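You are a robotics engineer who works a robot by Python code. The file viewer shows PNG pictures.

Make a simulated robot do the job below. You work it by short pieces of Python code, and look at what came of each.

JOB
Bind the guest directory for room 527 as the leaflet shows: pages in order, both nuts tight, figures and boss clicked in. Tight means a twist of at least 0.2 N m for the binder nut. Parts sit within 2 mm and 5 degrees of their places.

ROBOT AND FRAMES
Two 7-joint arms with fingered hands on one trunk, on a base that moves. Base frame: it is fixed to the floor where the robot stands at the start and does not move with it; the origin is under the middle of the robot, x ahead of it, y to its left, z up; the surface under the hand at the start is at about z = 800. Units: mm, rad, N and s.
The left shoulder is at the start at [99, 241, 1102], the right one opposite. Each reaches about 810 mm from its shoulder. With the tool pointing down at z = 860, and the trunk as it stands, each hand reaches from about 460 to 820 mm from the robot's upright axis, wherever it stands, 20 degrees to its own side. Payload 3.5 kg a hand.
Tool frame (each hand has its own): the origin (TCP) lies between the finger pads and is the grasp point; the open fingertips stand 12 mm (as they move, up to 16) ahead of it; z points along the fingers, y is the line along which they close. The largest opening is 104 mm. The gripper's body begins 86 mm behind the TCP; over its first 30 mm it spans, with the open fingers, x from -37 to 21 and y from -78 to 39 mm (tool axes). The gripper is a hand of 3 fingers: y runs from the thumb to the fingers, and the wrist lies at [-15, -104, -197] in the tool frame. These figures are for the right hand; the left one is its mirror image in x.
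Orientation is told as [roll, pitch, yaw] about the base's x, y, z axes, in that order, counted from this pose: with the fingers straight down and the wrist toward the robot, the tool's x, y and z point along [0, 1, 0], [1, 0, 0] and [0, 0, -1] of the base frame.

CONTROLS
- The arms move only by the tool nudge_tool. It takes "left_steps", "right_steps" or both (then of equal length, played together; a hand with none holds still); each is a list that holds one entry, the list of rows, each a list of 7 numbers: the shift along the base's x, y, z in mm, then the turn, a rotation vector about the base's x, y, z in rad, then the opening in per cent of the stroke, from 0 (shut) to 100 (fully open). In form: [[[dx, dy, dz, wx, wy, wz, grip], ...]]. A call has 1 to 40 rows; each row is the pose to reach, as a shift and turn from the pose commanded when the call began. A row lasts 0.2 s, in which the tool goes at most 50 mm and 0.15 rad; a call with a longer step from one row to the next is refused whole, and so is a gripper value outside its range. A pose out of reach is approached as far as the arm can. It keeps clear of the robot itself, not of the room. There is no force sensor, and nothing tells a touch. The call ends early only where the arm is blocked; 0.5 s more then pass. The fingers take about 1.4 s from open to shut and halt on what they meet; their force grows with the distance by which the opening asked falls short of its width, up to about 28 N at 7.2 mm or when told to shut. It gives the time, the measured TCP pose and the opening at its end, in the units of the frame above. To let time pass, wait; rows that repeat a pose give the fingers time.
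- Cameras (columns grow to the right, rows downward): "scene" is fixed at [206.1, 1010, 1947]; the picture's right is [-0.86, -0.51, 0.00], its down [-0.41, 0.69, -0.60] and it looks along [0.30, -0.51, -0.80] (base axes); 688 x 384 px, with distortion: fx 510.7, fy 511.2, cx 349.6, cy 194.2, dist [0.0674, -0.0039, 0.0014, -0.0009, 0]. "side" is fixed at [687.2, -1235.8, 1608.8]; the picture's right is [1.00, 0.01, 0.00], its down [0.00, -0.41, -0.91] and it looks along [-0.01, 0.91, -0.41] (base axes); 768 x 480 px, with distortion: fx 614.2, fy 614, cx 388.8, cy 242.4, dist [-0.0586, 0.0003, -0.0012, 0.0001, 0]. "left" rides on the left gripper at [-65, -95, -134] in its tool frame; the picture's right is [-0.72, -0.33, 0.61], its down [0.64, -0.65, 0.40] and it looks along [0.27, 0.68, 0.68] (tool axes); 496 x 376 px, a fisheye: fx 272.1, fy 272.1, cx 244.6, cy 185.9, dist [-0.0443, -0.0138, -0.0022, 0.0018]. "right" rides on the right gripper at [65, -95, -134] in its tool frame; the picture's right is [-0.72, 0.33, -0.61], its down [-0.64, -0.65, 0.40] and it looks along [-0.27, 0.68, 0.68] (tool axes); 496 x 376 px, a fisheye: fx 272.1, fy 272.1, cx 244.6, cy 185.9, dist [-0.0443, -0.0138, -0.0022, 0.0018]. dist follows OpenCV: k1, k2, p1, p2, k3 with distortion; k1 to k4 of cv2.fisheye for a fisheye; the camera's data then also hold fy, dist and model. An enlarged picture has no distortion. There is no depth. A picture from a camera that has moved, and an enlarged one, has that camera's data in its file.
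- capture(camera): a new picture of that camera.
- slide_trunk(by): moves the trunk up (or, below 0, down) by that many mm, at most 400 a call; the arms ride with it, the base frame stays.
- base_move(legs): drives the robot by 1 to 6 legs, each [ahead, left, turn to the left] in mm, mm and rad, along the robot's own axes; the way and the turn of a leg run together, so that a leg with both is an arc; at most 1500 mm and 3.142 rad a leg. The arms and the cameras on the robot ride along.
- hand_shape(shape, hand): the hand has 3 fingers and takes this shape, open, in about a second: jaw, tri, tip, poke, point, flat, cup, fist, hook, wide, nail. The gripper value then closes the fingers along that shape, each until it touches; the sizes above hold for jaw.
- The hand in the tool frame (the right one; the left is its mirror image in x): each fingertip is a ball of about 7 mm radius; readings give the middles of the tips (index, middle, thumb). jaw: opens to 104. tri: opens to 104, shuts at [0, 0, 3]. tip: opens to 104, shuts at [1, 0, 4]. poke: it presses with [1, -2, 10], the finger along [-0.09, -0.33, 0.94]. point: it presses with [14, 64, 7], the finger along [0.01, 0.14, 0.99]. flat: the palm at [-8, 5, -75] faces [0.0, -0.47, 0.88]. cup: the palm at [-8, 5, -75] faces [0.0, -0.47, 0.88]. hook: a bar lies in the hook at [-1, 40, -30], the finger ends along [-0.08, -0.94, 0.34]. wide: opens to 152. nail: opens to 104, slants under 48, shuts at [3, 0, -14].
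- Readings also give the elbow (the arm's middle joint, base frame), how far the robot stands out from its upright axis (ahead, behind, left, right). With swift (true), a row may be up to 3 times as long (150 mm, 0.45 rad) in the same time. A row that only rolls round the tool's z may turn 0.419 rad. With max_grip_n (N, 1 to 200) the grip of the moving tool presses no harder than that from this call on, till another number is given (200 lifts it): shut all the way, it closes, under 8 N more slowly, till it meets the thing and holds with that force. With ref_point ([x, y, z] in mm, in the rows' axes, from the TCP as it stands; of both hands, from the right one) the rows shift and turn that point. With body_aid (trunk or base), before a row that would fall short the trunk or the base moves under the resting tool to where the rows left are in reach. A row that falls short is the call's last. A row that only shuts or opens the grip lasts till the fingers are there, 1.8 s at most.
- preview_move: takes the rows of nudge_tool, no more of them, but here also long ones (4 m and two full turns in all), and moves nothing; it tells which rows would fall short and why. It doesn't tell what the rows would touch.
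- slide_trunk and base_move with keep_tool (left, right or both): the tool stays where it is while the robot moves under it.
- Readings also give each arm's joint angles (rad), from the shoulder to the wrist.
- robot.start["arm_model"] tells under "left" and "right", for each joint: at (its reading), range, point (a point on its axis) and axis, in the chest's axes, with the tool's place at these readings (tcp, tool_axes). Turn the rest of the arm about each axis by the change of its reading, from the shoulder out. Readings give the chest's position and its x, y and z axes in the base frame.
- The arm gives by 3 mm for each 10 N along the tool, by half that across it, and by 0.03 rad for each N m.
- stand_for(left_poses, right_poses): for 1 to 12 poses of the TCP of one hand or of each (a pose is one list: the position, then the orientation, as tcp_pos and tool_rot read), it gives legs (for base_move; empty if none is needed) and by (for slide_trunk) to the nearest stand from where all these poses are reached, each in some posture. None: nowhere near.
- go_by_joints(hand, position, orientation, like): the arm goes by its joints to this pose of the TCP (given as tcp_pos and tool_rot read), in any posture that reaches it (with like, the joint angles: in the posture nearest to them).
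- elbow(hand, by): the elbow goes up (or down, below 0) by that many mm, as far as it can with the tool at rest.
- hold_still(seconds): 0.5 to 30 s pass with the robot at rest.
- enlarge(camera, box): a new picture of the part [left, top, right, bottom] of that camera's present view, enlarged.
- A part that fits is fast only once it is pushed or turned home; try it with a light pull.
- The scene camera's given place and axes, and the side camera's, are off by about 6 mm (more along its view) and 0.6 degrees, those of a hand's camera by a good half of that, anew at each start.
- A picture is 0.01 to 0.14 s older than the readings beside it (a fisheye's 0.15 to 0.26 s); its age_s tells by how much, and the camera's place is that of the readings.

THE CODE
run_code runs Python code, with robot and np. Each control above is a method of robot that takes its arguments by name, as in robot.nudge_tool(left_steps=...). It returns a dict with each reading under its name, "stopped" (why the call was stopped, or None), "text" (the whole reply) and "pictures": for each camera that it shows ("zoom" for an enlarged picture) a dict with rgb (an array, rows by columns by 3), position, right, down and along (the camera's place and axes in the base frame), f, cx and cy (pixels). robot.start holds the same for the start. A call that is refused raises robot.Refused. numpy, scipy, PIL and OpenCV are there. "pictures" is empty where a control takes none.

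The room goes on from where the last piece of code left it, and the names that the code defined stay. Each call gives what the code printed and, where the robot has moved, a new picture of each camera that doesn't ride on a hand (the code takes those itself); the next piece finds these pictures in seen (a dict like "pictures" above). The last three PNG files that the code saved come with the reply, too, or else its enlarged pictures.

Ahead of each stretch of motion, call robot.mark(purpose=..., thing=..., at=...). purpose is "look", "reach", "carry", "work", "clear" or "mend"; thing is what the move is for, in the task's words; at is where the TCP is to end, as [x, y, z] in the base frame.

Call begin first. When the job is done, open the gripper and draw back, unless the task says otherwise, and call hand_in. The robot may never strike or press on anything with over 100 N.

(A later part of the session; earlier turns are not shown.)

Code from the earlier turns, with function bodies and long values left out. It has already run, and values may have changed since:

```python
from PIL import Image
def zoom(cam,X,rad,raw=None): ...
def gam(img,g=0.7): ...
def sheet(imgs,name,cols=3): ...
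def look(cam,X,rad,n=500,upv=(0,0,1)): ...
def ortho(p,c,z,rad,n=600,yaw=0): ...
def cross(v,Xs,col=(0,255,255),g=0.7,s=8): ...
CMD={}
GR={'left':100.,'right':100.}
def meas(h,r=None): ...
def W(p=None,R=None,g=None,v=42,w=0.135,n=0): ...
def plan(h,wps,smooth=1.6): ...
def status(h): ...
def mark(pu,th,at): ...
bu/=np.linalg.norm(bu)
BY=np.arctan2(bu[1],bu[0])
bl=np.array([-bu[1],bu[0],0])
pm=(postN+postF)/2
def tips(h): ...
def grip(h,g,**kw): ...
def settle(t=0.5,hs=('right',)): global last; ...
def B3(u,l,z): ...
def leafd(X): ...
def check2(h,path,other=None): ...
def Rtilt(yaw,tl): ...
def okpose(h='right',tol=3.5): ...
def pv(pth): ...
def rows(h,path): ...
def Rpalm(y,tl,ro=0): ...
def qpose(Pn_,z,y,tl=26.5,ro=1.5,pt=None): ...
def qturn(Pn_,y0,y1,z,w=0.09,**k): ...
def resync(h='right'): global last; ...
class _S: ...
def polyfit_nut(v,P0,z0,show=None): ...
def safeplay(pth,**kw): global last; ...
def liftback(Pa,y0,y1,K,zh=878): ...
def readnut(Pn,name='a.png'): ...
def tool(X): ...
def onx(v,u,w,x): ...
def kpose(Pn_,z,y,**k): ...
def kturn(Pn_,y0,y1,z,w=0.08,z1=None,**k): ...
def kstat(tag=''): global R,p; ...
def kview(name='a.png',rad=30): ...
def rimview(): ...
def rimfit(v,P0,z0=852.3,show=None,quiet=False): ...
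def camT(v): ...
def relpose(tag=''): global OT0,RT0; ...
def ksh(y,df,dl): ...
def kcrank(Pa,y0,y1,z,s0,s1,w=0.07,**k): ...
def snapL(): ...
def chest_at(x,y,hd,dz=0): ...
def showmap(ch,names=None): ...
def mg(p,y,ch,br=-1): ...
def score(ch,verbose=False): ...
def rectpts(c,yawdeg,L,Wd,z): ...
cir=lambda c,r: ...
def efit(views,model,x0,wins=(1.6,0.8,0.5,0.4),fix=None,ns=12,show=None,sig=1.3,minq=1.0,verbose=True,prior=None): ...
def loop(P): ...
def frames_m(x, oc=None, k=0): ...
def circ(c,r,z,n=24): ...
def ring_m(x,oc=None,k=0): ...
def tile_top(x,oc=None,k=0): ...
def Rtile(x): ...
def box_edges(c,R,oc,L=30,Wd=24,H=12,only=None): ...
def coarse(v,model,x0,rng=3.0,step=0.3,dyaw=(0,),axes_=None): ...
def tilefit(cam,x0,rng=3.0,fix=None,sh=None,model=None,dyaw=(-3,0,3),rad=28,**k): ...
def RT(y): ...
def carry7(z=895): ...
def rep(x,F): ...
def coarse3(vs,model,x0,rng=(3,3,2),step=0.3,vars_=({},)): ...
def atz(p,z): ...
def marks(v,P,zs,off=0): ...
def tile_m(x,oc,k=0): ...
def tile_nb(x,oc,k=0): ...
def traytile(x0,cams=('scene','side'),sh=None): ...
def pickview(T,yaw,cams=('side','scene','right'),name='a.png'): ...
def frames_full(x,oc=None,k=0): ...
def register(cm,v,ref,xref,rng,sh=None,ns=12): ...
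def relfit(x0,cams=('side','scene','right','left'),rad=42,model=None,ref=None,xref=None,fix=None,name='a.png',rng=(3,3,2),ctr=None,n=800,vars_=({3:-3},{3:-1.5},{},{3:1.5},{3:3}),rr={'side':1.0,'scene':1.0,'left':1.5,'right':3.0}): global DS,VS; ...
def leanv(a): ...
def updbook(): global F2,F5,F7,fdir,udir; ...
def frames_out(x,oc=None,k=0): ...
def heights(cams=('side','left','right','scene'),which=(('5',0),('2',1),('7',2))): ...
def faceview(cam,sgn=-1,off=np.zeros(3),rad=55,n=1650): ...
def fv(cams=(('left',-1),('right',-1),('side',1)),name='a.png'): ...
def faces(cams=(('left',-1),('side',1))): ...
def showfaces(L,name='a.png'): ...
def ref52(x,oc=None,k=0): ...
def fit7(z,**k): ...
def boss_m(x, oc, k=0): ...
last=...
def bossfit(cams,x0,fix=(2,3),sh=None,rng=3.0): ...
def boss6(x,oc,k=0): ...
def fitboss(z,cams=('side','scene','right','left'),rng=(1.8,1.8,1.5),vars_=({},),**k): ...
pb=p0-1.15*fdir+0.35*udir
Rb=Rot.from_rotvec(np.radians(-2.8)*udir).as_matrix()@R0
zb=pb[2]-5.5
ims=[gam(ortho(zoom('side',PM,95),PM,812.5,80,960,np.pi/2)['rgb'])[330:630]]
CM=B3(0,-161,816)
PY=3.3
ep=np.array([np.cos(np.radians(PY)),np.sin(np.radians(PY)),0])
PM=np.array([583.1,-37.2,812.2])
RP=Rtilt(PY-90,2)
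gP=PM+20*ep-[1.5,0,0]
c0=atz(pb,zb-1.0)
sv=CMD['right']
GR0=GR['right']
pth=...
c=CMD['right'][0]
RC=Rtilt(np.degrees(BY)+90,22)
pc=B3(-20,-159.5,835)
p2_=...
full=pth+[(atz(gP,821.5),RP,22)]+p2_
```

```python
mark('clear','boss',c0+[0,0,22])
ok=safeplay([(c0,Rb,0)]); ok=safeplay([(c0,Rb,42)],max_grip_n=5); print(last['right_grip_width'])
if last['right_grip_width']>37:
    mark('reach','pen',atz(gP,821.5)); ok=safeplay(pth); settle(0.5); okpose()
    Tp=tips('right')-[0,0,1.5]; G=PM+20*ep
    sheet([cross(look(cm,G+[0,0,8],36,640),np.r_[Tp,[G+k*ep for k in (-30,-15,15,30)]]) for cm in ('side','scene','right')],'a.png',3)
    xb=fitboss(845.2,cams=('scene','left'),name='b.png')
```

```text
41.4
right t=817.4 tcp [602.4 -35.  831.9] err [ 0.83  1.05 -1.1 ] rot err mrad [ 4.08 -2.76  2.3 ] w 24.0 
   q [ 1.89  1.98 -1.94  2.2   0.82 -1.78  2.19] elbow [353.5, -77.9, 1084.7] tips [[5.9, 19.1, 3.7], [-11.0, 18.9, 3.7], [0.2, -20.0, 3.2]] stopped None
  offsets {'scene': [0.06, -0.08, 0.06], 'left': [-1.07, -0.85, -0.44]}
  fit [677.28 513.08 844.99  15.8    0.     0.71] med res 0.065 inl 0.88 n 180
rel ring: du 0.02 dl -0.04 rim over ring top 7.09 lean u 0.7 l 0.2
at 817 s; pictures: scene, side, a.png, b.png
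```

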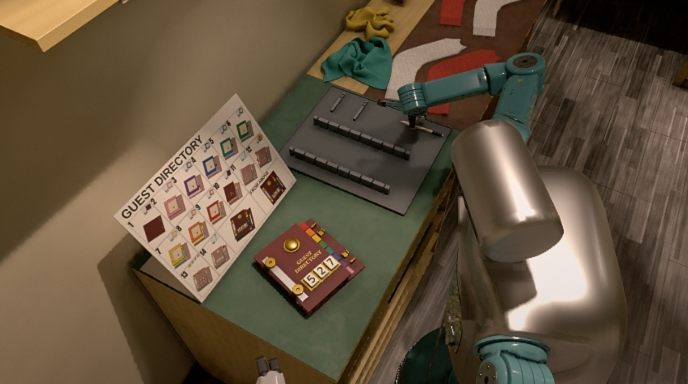

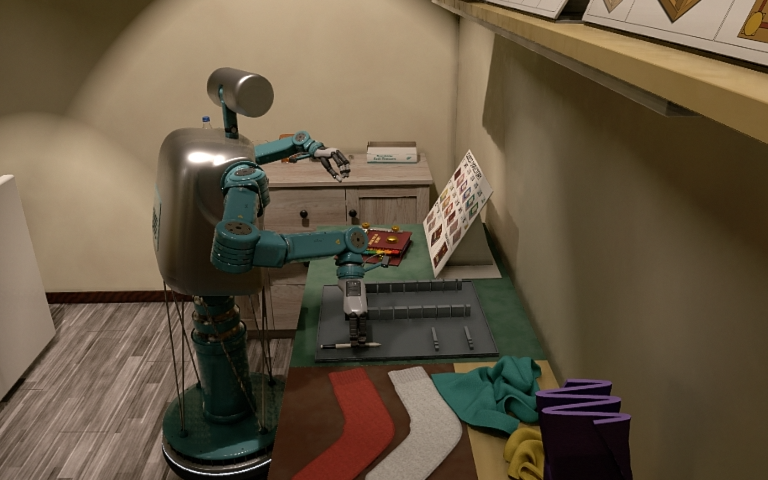

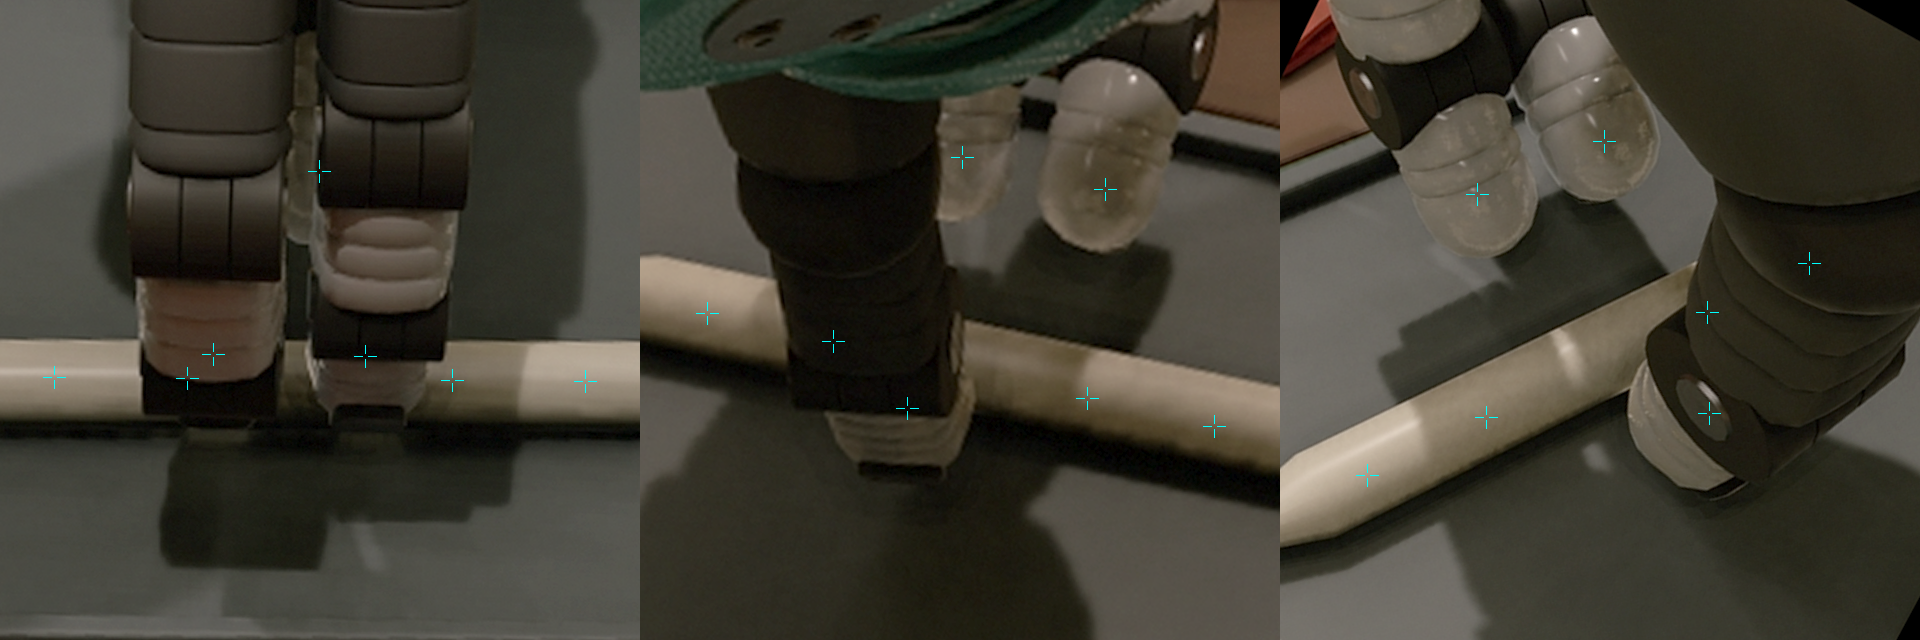

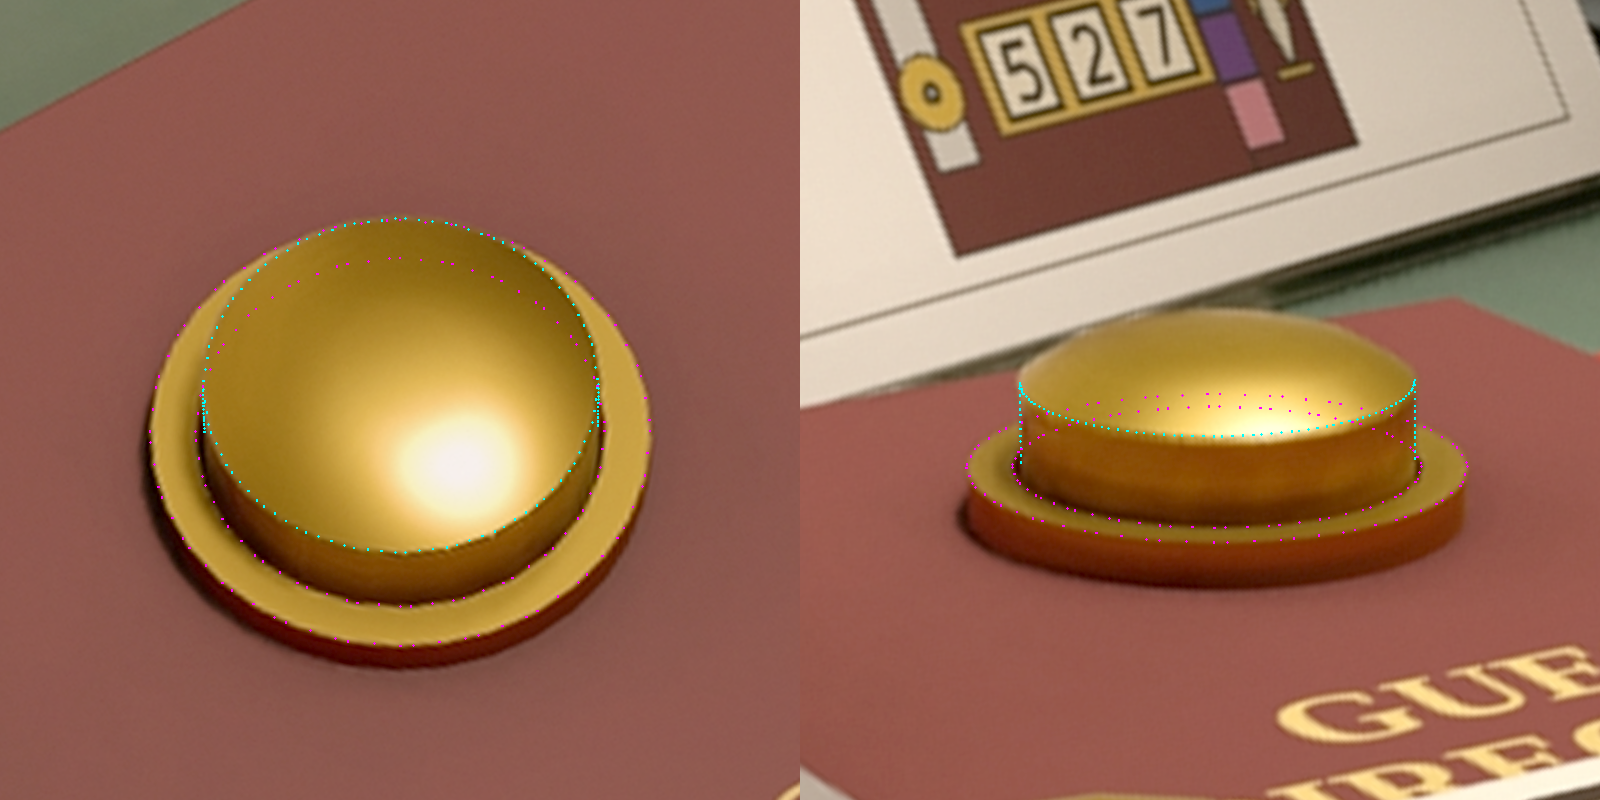

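```python
def clips_m(x,oc=None,k=0):
    # cx,cy,z,yaw, clip u, clip len, inner gap, outer width, stop inner u, stop thickness
    a=np.radians(x[3]); e=np.array([np.cos(a),np.sin(a)]); f=np.array([-e[1],e[0]]); E=[]; c=np.array(x[:2])
    for su in (1,-1):
        for sl in (1,-1): E+=loop(rectpts(c+su*x[4]*e+sl*(x[6]+x[7])/4*f,x[3],x[5],(x[7]-x[6])/2,x[2]))
        E+=loop(rectpts(c+su*(x[8]+x[9]/2)*e,x[3],x[9],x[7],x[2]))
    return E
CM=B3(0,-159.5,818.8); vs=[look('scene',CM,85,1400)]; sh=[]
x0=[*CM,np.degrees(BY),45.2,11.7,11.4,16.6,71.7,2.7]; x0=coarse(vs[0],clips_m,x0,1.5,0.25)
XC=efit(vs,clips_m,x0,wins=(0.8,0.5,0.35),fix=[2],ns=6,show=sh); print('rel book',(XC[:3]-pm)@bu,(XC[:3]-pm)@bl)
vsd=look('side',CM,85,1400); im=cross(vsd,[e[0] for e in clips_m(XC)],s=3)
Image.fromarray(np.concatenate([sh[0][200:1200],im[450:950]])).save('a.png')
def pen_m(x,oc,k=0):
    # cx,cy,cz,yaw (towards the tip),pitch (tip up),r
    a,b=np.radians(x[3:5]); e=np.array([np.cos(a)*np.cos(b),np.sin(a)*np.cos(b),np.sin(b)]); c=np.array(x[:3]); r=x[5]; E=[]
    w=oc-c; w-=e*(w@e); w/=np.linalg.norm(w); n=np.cross(e,w)
    for sg in (1,-1):
        for s0,s1 in ((-64,-37),(-34,-10),(-10,20),(20,54)): E.append((c+s0*e+sg*r*n,c+s1*e+sg*r*n))
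        E.append((c+56.3*e+sg*r*n,c+70*e+sg*0.85*n))
    for s in (-35.3,-65.7):
        P=[c+s*e+r*(np.sin(t)*n+np.cos(t)*w) for t in np.radians([-50,0,50])]; E+=[(P[0],P[1]),(P[1],P[2])]
    return E
vs=[look(cm,PM,80,900) for cm in ('side','scene')]; sh=[]
xp=efit(vs,pen_m,[*PM,PY,0,4.65],wins=(1.2,0.7,0.4),fix=[4],show=sh); sheet(sh,'b.png',2)
```

```text
fit [600.35 443.04 818.8  -14.27  45.09  11.59  11.95  16.58  71.54   2.62] med res 0.039 inl 0.97 n 143
rel book 0.1893296053342184 -159.30460472266967
  fit [583.44 -37.51 812.41   3.68   0.     4.4 ] med res 0.130 inl 0.68 n 254
at 817 s; pictures: a.png, b.png
```

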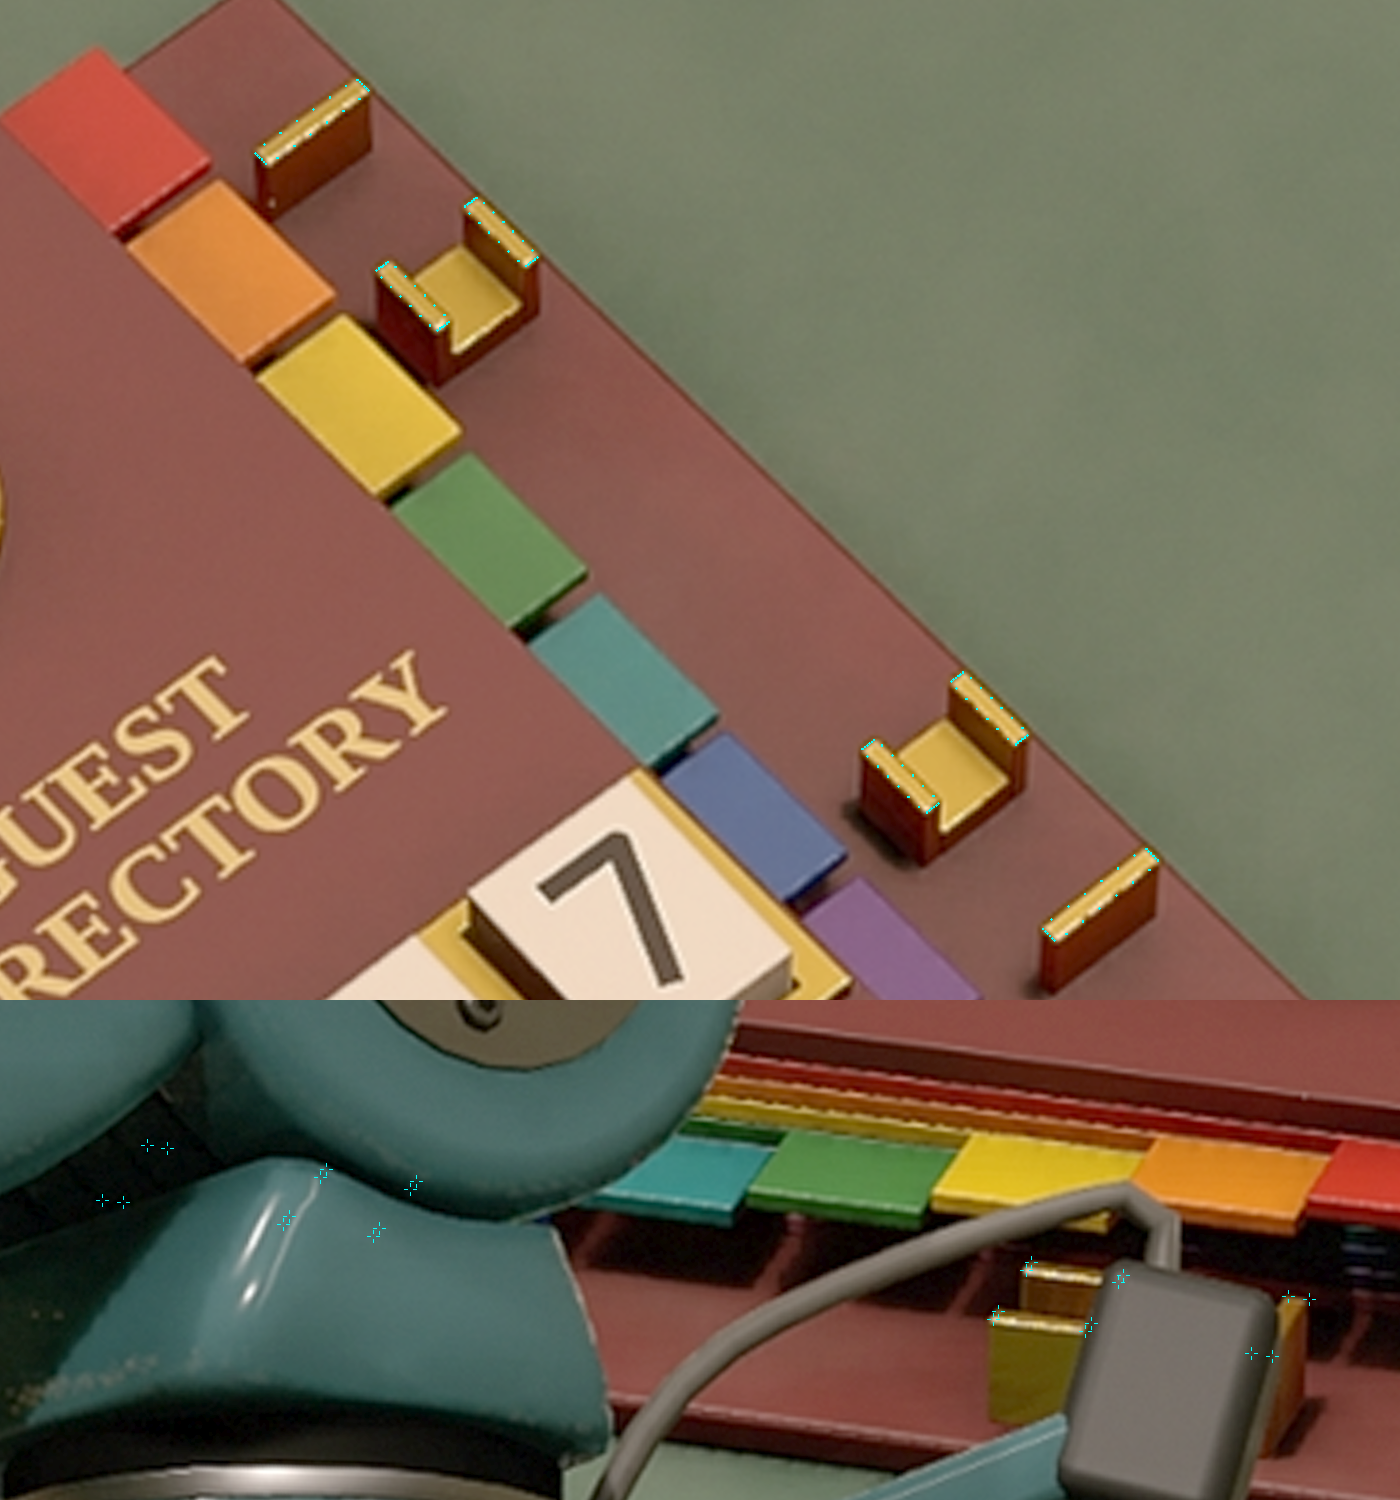

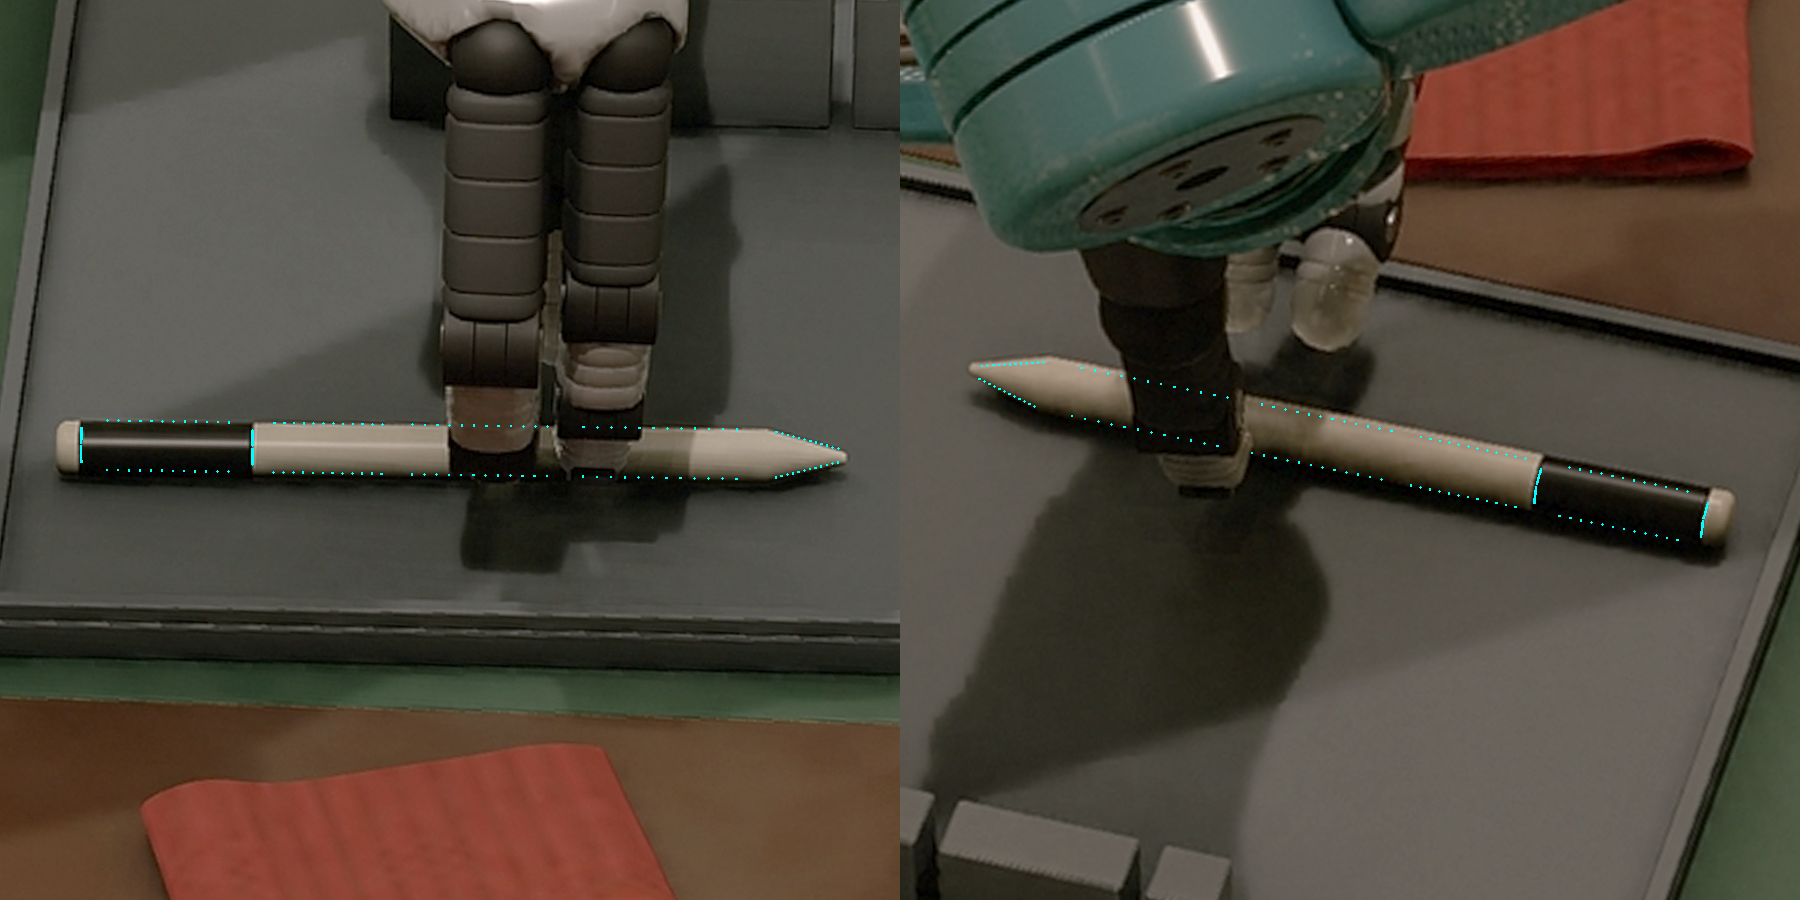

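```python
RP0=Rtilt(3.6-90,0); gP2=gP+[0.3,-0.8,0]
pth=plan('right',[W(atz(gP2,820.9),RP0,g=20,v=6)],smooth=1.0); print(pv(pth))
ok=safeplay(pth); grip('right',0,max_grip_n=5,quiet=True); settle(0.5)
sh=[]; vs=[look(cm,PM,80,900) for cm in ('side','scene')]
xp=efit(vs,pen_m,[*xp[:5],4.8],wins=(1.6,0.9,0.5),fix=[5],show=sh)
sheet(sh+[gam(look('right',G,30,900)['rgb']),gam(look('side',G,30,900)['rgb'])],'a.png',2)
```

```text
every row is in reach
right t=820.0 tcp [603.3 -35.  821. ] err [1.43 1.85 0.1 ] rot err mrad [-2.   -0.13  1.96] w 5.7 
   q [ 1.89  1.98 -1.96  2.18  0.84 -1.73  2.19] elbow [350.2, -75.0, 1084.7] tips [[5.9, 8.6, 3.6], [-10.8, 9.8, 3.8], [0.4, -11.1, 3.1]] stopped None
  fit [583.15 -36.13 812.57   3.21  -1.12   4.8 ] med res 0.156 inl 0.53 n 258
at 820 s; pictures: scene, side, a.png
```

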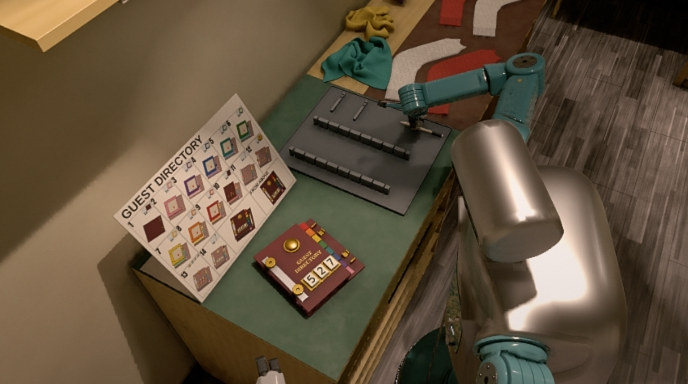

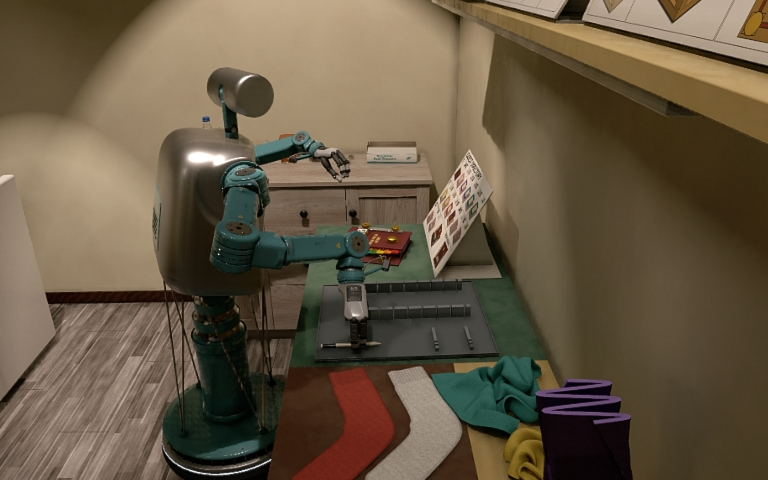

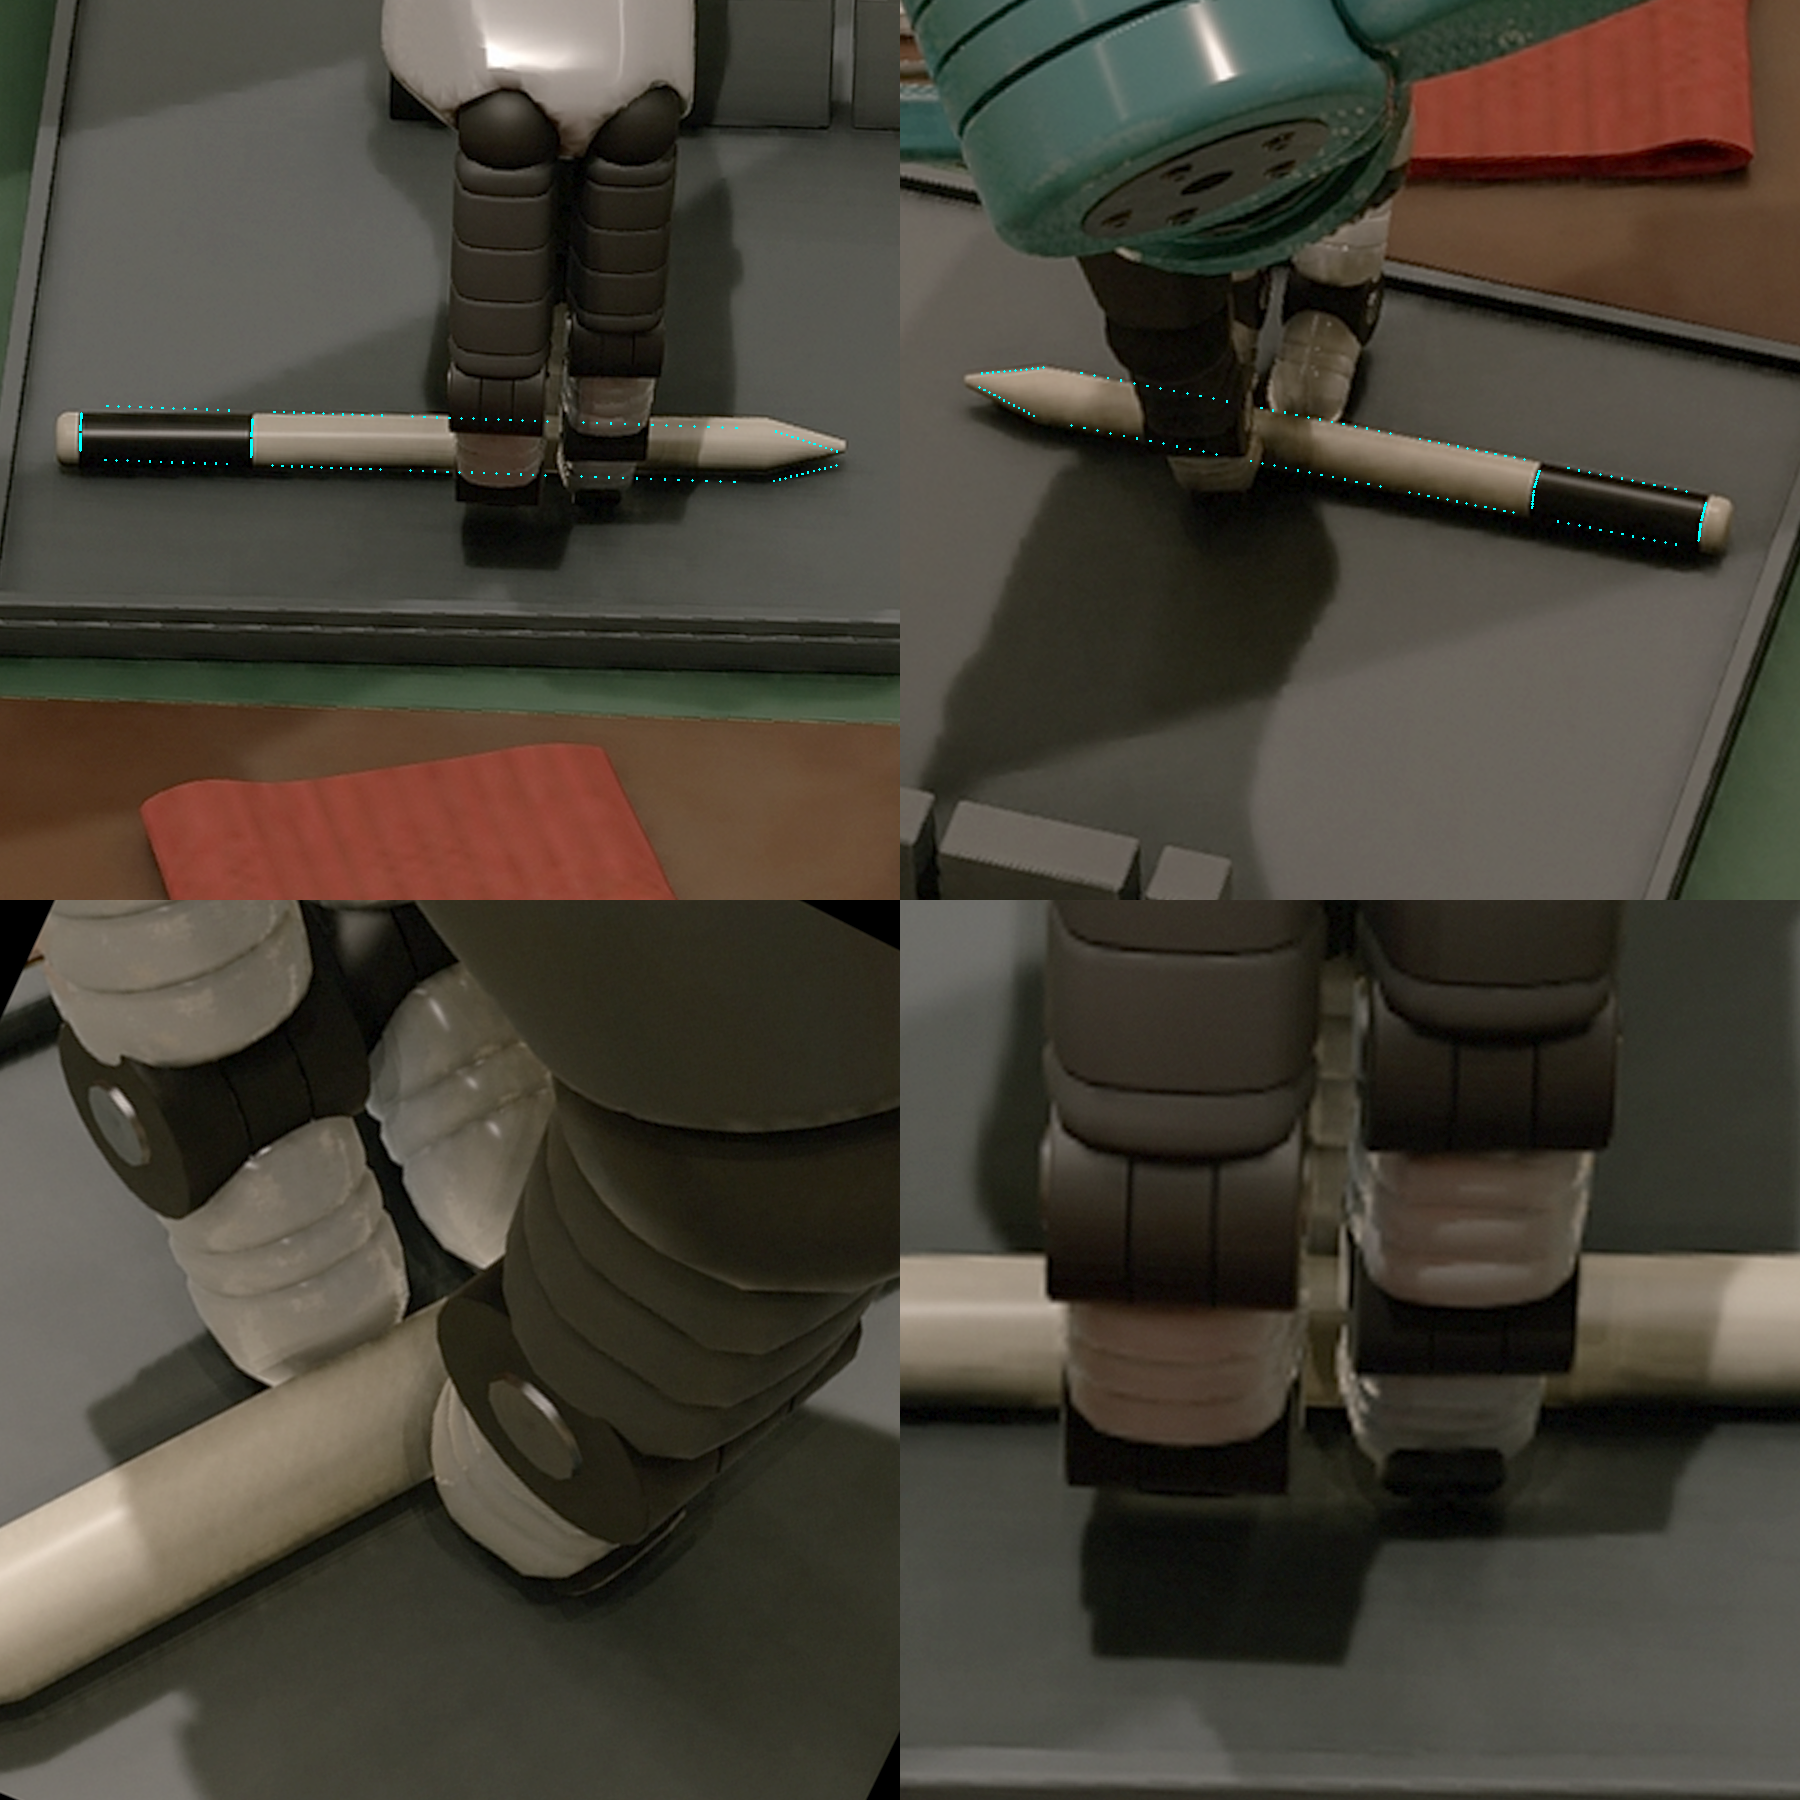

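```python
c=CMD['right'][0]; mark('carry','pen',B3(-20,-159.4,824))
ok=safeplay([(c+[0,0,z],RP0,0) for z in (3,8,14)]); status('right')
def penfit(x0,cams,ds=None,rng=(1.5,1.5,2.4),name='a.png',rad=80,ctr=None,vars_=None):
    ctr=np.array(x0[:3]) if ctr is None else ctr
    vs=[look(cm,ctr,rad,900) for cm in cams]; ds=ds or [np.zeros(3)]*len(cams); m2=lambda x,oc,k: [(a+ds[k],b+ds[k]) for a,b in pen_m(x,oc,k)]
    x=coarse3(vs,m2,x0,rng,0.3,vars_ or [{3:a,4:b} for a in (-1,0,1) for b in (-1,0,1,2,3)]); sh=[]
    x=efit(vs,m2,x,wins=(0.9,0.6,0.4),fix=[5],show=sh); sheet(sh,name,2); return x
xp=penfit([583.2,-35.8,825.5,3.9,0,4.85],('side','scene'))
p,R=meas('right'); print('pen middle in tool',(xp[:3]-p)@R)
```

```text
right t=821.0 tcp [602.5 -36.4 833.7] err [ 0.63  0.45 -1.2 ] rot err mrad [-3.12  1.81 -0.04] w 4.3 
   q [ 1.89  2.   -1.91  2.19  0.85 -1.76  2.15] elbow [345.9, -74.2, 1084.3] tips [[5.9, 8.6, 3.6], [-10.5, 8.7, 3.9], [0.4, -11.1, 3.1]] stopped None
  fit [582.53 -36.37 825.59   2.93   0.8    4.85] med res 0.124 inl 0.63 n 294
pen middle in tool [-19.91  -1.3    8.15]
at 821 s; pictures: scene, side, a.png
```

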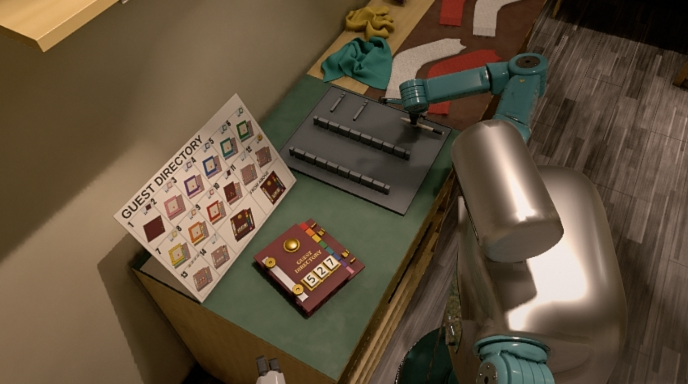

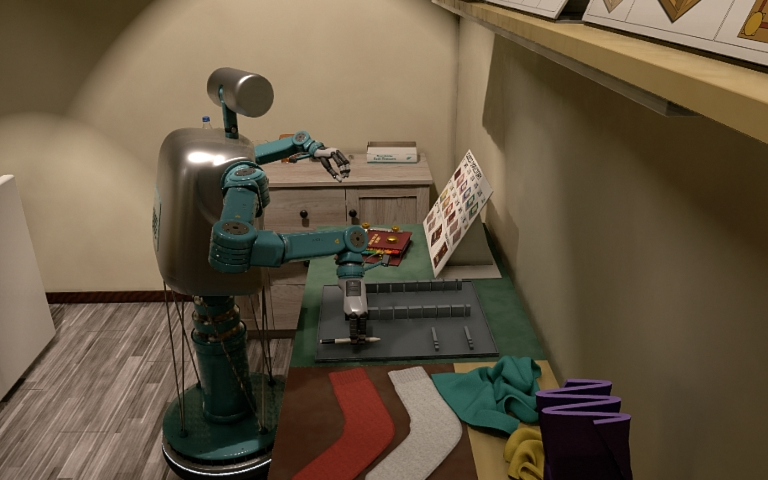

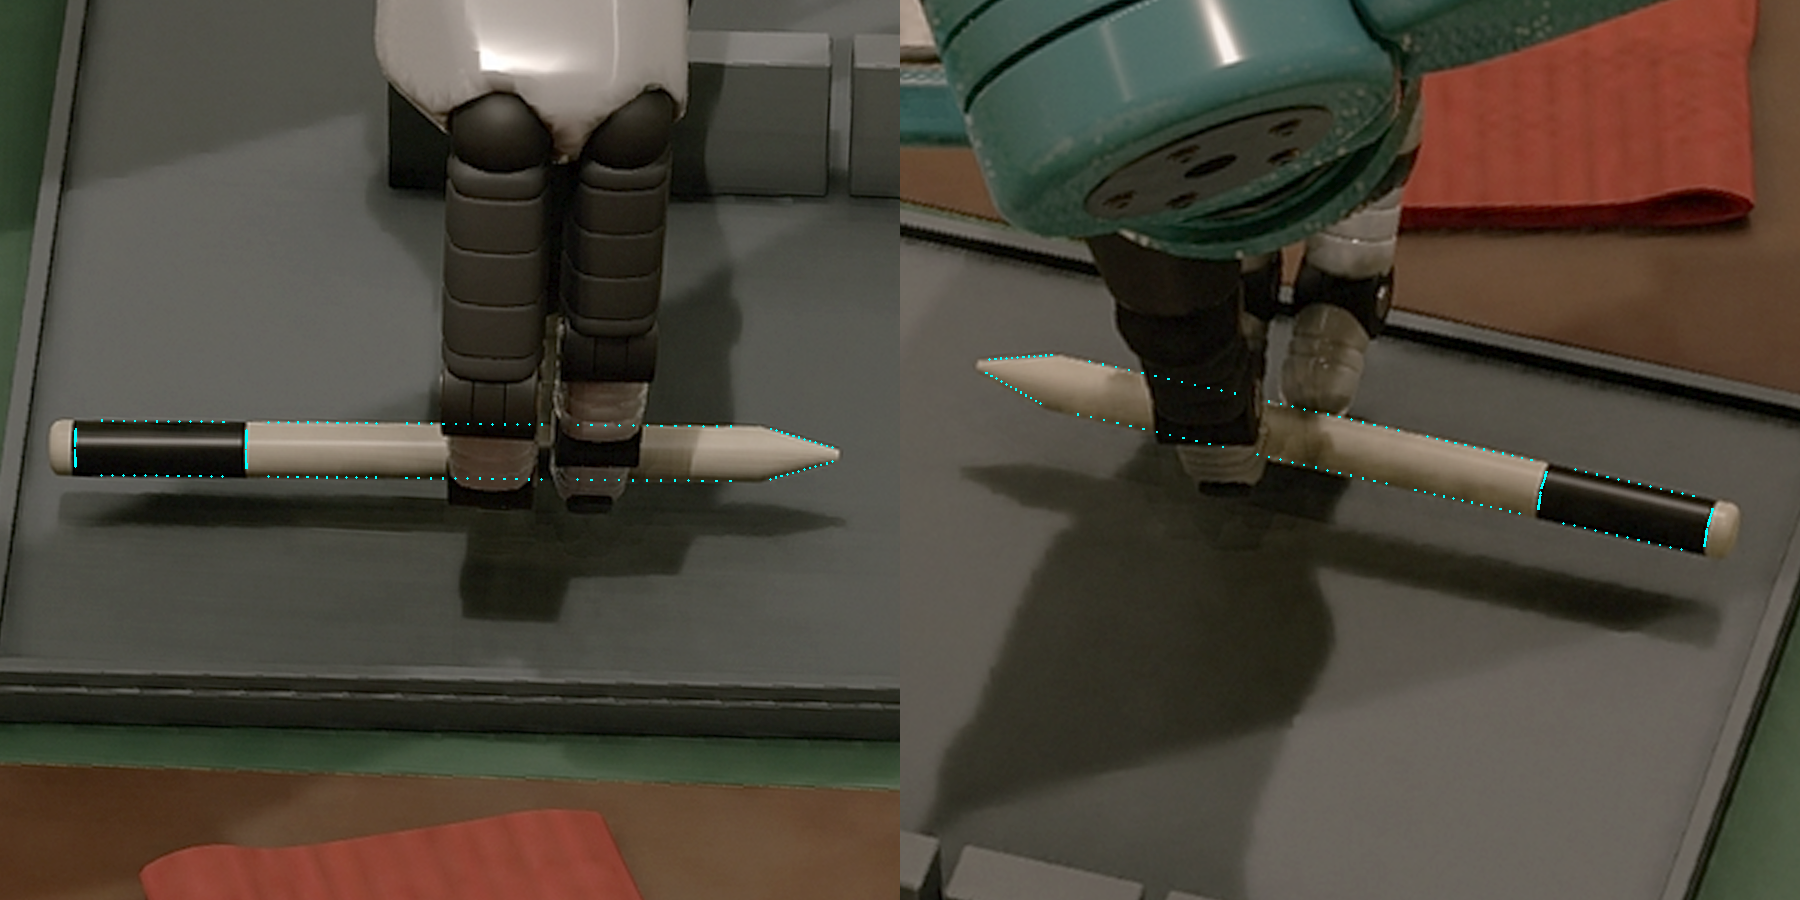

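```python
settle(0.5)
def zp(): return robot.enlarge(camera='right',box=[170,170,320,320])['pictures']['zoom']['rgb']
a=zp(); settle(1.5); b=zp()
print(a.shape); d=np.clip(128+3*(gam(b,0.6).astype(int)-gam(a,0.6)),0,255).astype(np.uint8)
Image.fromarray(np.concatenate([gam(a,0.6),gam(b,0.6),d],1)).resize((1800,int(1800*a.shape[0]/a.shape[1]/3))).save('a.png')
```

```text
right t=821.5 tcp [602.8 -36.2 833.7] err [ 0.93  0.65 -1.2 ] rot err mrad [-2.93 -1.19  2.97] w 4.3 
   q [ 1.89  2.   -1.91  2.19  0.85 -1.76  2.15] elbow [345.9, -74.2, 1084.3] tips [[5.9, 8.6, 3.6], [-10.5, 8.7, 3.9], [0.4, -11.1, 3.1]] stopped None
right t=823.0 tcp [602.8 -36.2 833.7] err [ 0.93  0.65 -1.2 ] rot err mrad [-2.93 -1.19  2.97] w 4.2 
   q [ 1.89  2.   -1.91  2.19  0.85 -1.76  2.15] elbow [345.9, -74.2, 1084.3] tips [[5.9, 8.6, 3.6], [-10.5, 8.7, 3.9], [0.4, -11.1, 3.1]] stopped None
(496, 496, 3)
at 823 s; pictures: scene, side, a.png
```

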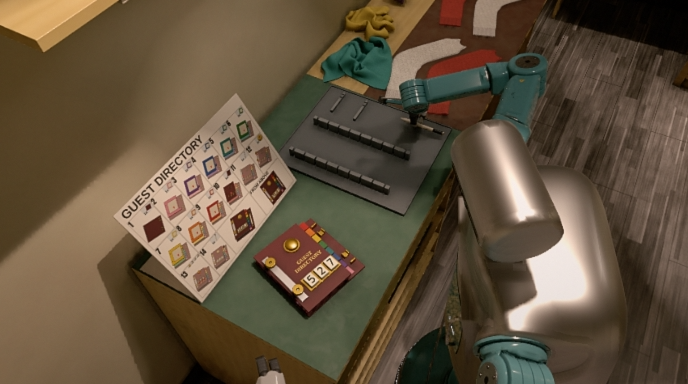

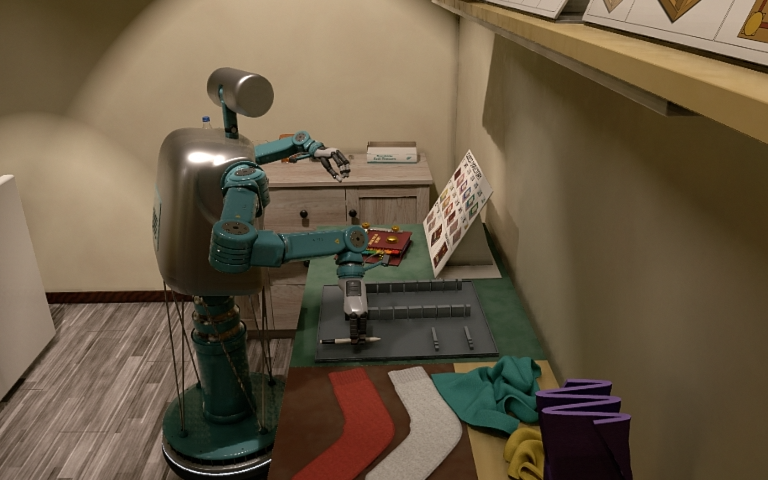

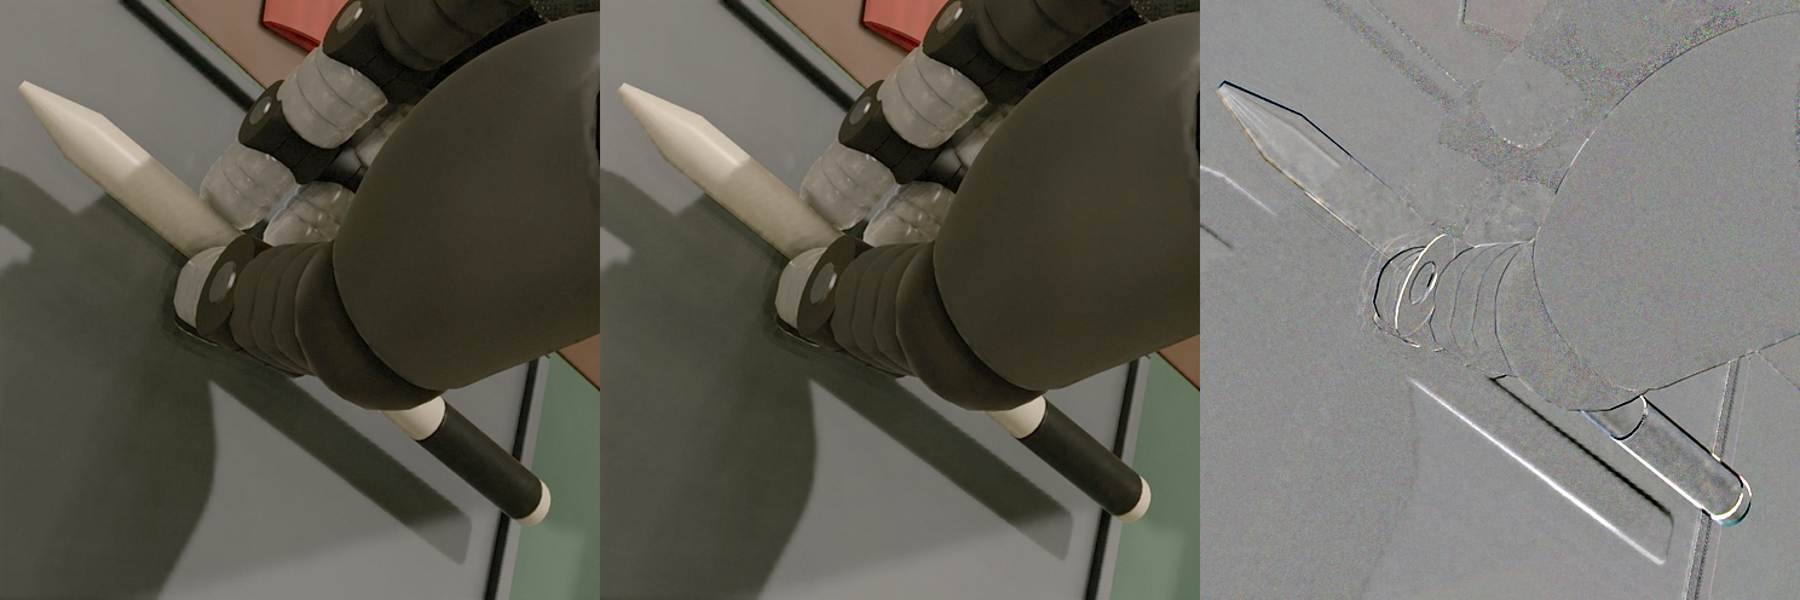

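```python
tinp=np.array([-19.9,-1.3,8.3]); CM=np.array(XC[:3]); RC=Rtilt(XC[3]+90+0.4,22)
pc=atz(CM,828)-RC@tinp-[1.3,0.8,0]; c=CMD['right'][0]
pth=plan('right',[W(c+[25,10,42],Rtilt(-75,2),v=24),W((710,120,885),Rtilt(-20,6)),W((690,300,885),Rtilt(40,15)),W(pc+[6,-14,28],RC),W(pc+[0,-1,8],RC,v=16),W(pc,RC,v=7)])
print(len(pth),pc,pv(pth)); ends=np.array([[p+R@(tinp+[s,0,0]) for s in (-70,70)] for p,R,_ in pth]); print('lowest pen end',ends[:,:,2].min(1).round()); print('leaflet',leafd(ends.reshape(-1,3)).min())
if 'every' in pv(pth):
    ok=safeplay(pth); settle(0.6); okpose()
sheet([gam(look(cm,CM+[0,0,8],90,800)['rgb']) for cm in ('side','scene','right','left')],'a.png',2)
```

```text
27 [579.28 445.16 836.18] every row is in reach
lowest pen end [833. 849. 864. 869. 870. 871. 872. 873. 875. 876. 876. 875. 875. 875. 875. 875. 876. 876. 874. 869. 865. 861. 857. 848. 837. 830. 828.]
leaflet 99.57539426619427
right t=829.2 tcp [581.5 444.6 835.7] err [ 2.22 -0.56 -0.48] rot err mrad [ 3.83  2.86 -3.2 ] w 4.2 
   q [ 1.49  1.3  -1.76  2.37  0.51 -0.35  0.74] elbow [526.4, 12.3, 1063.9] tips [[5.3, 8.7, 4.2], [-10.5, 8.7, 3.9], [0.4, -11.1, 3.1]] stopped None
at 829 s; pictures: scene, side, a.png
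```

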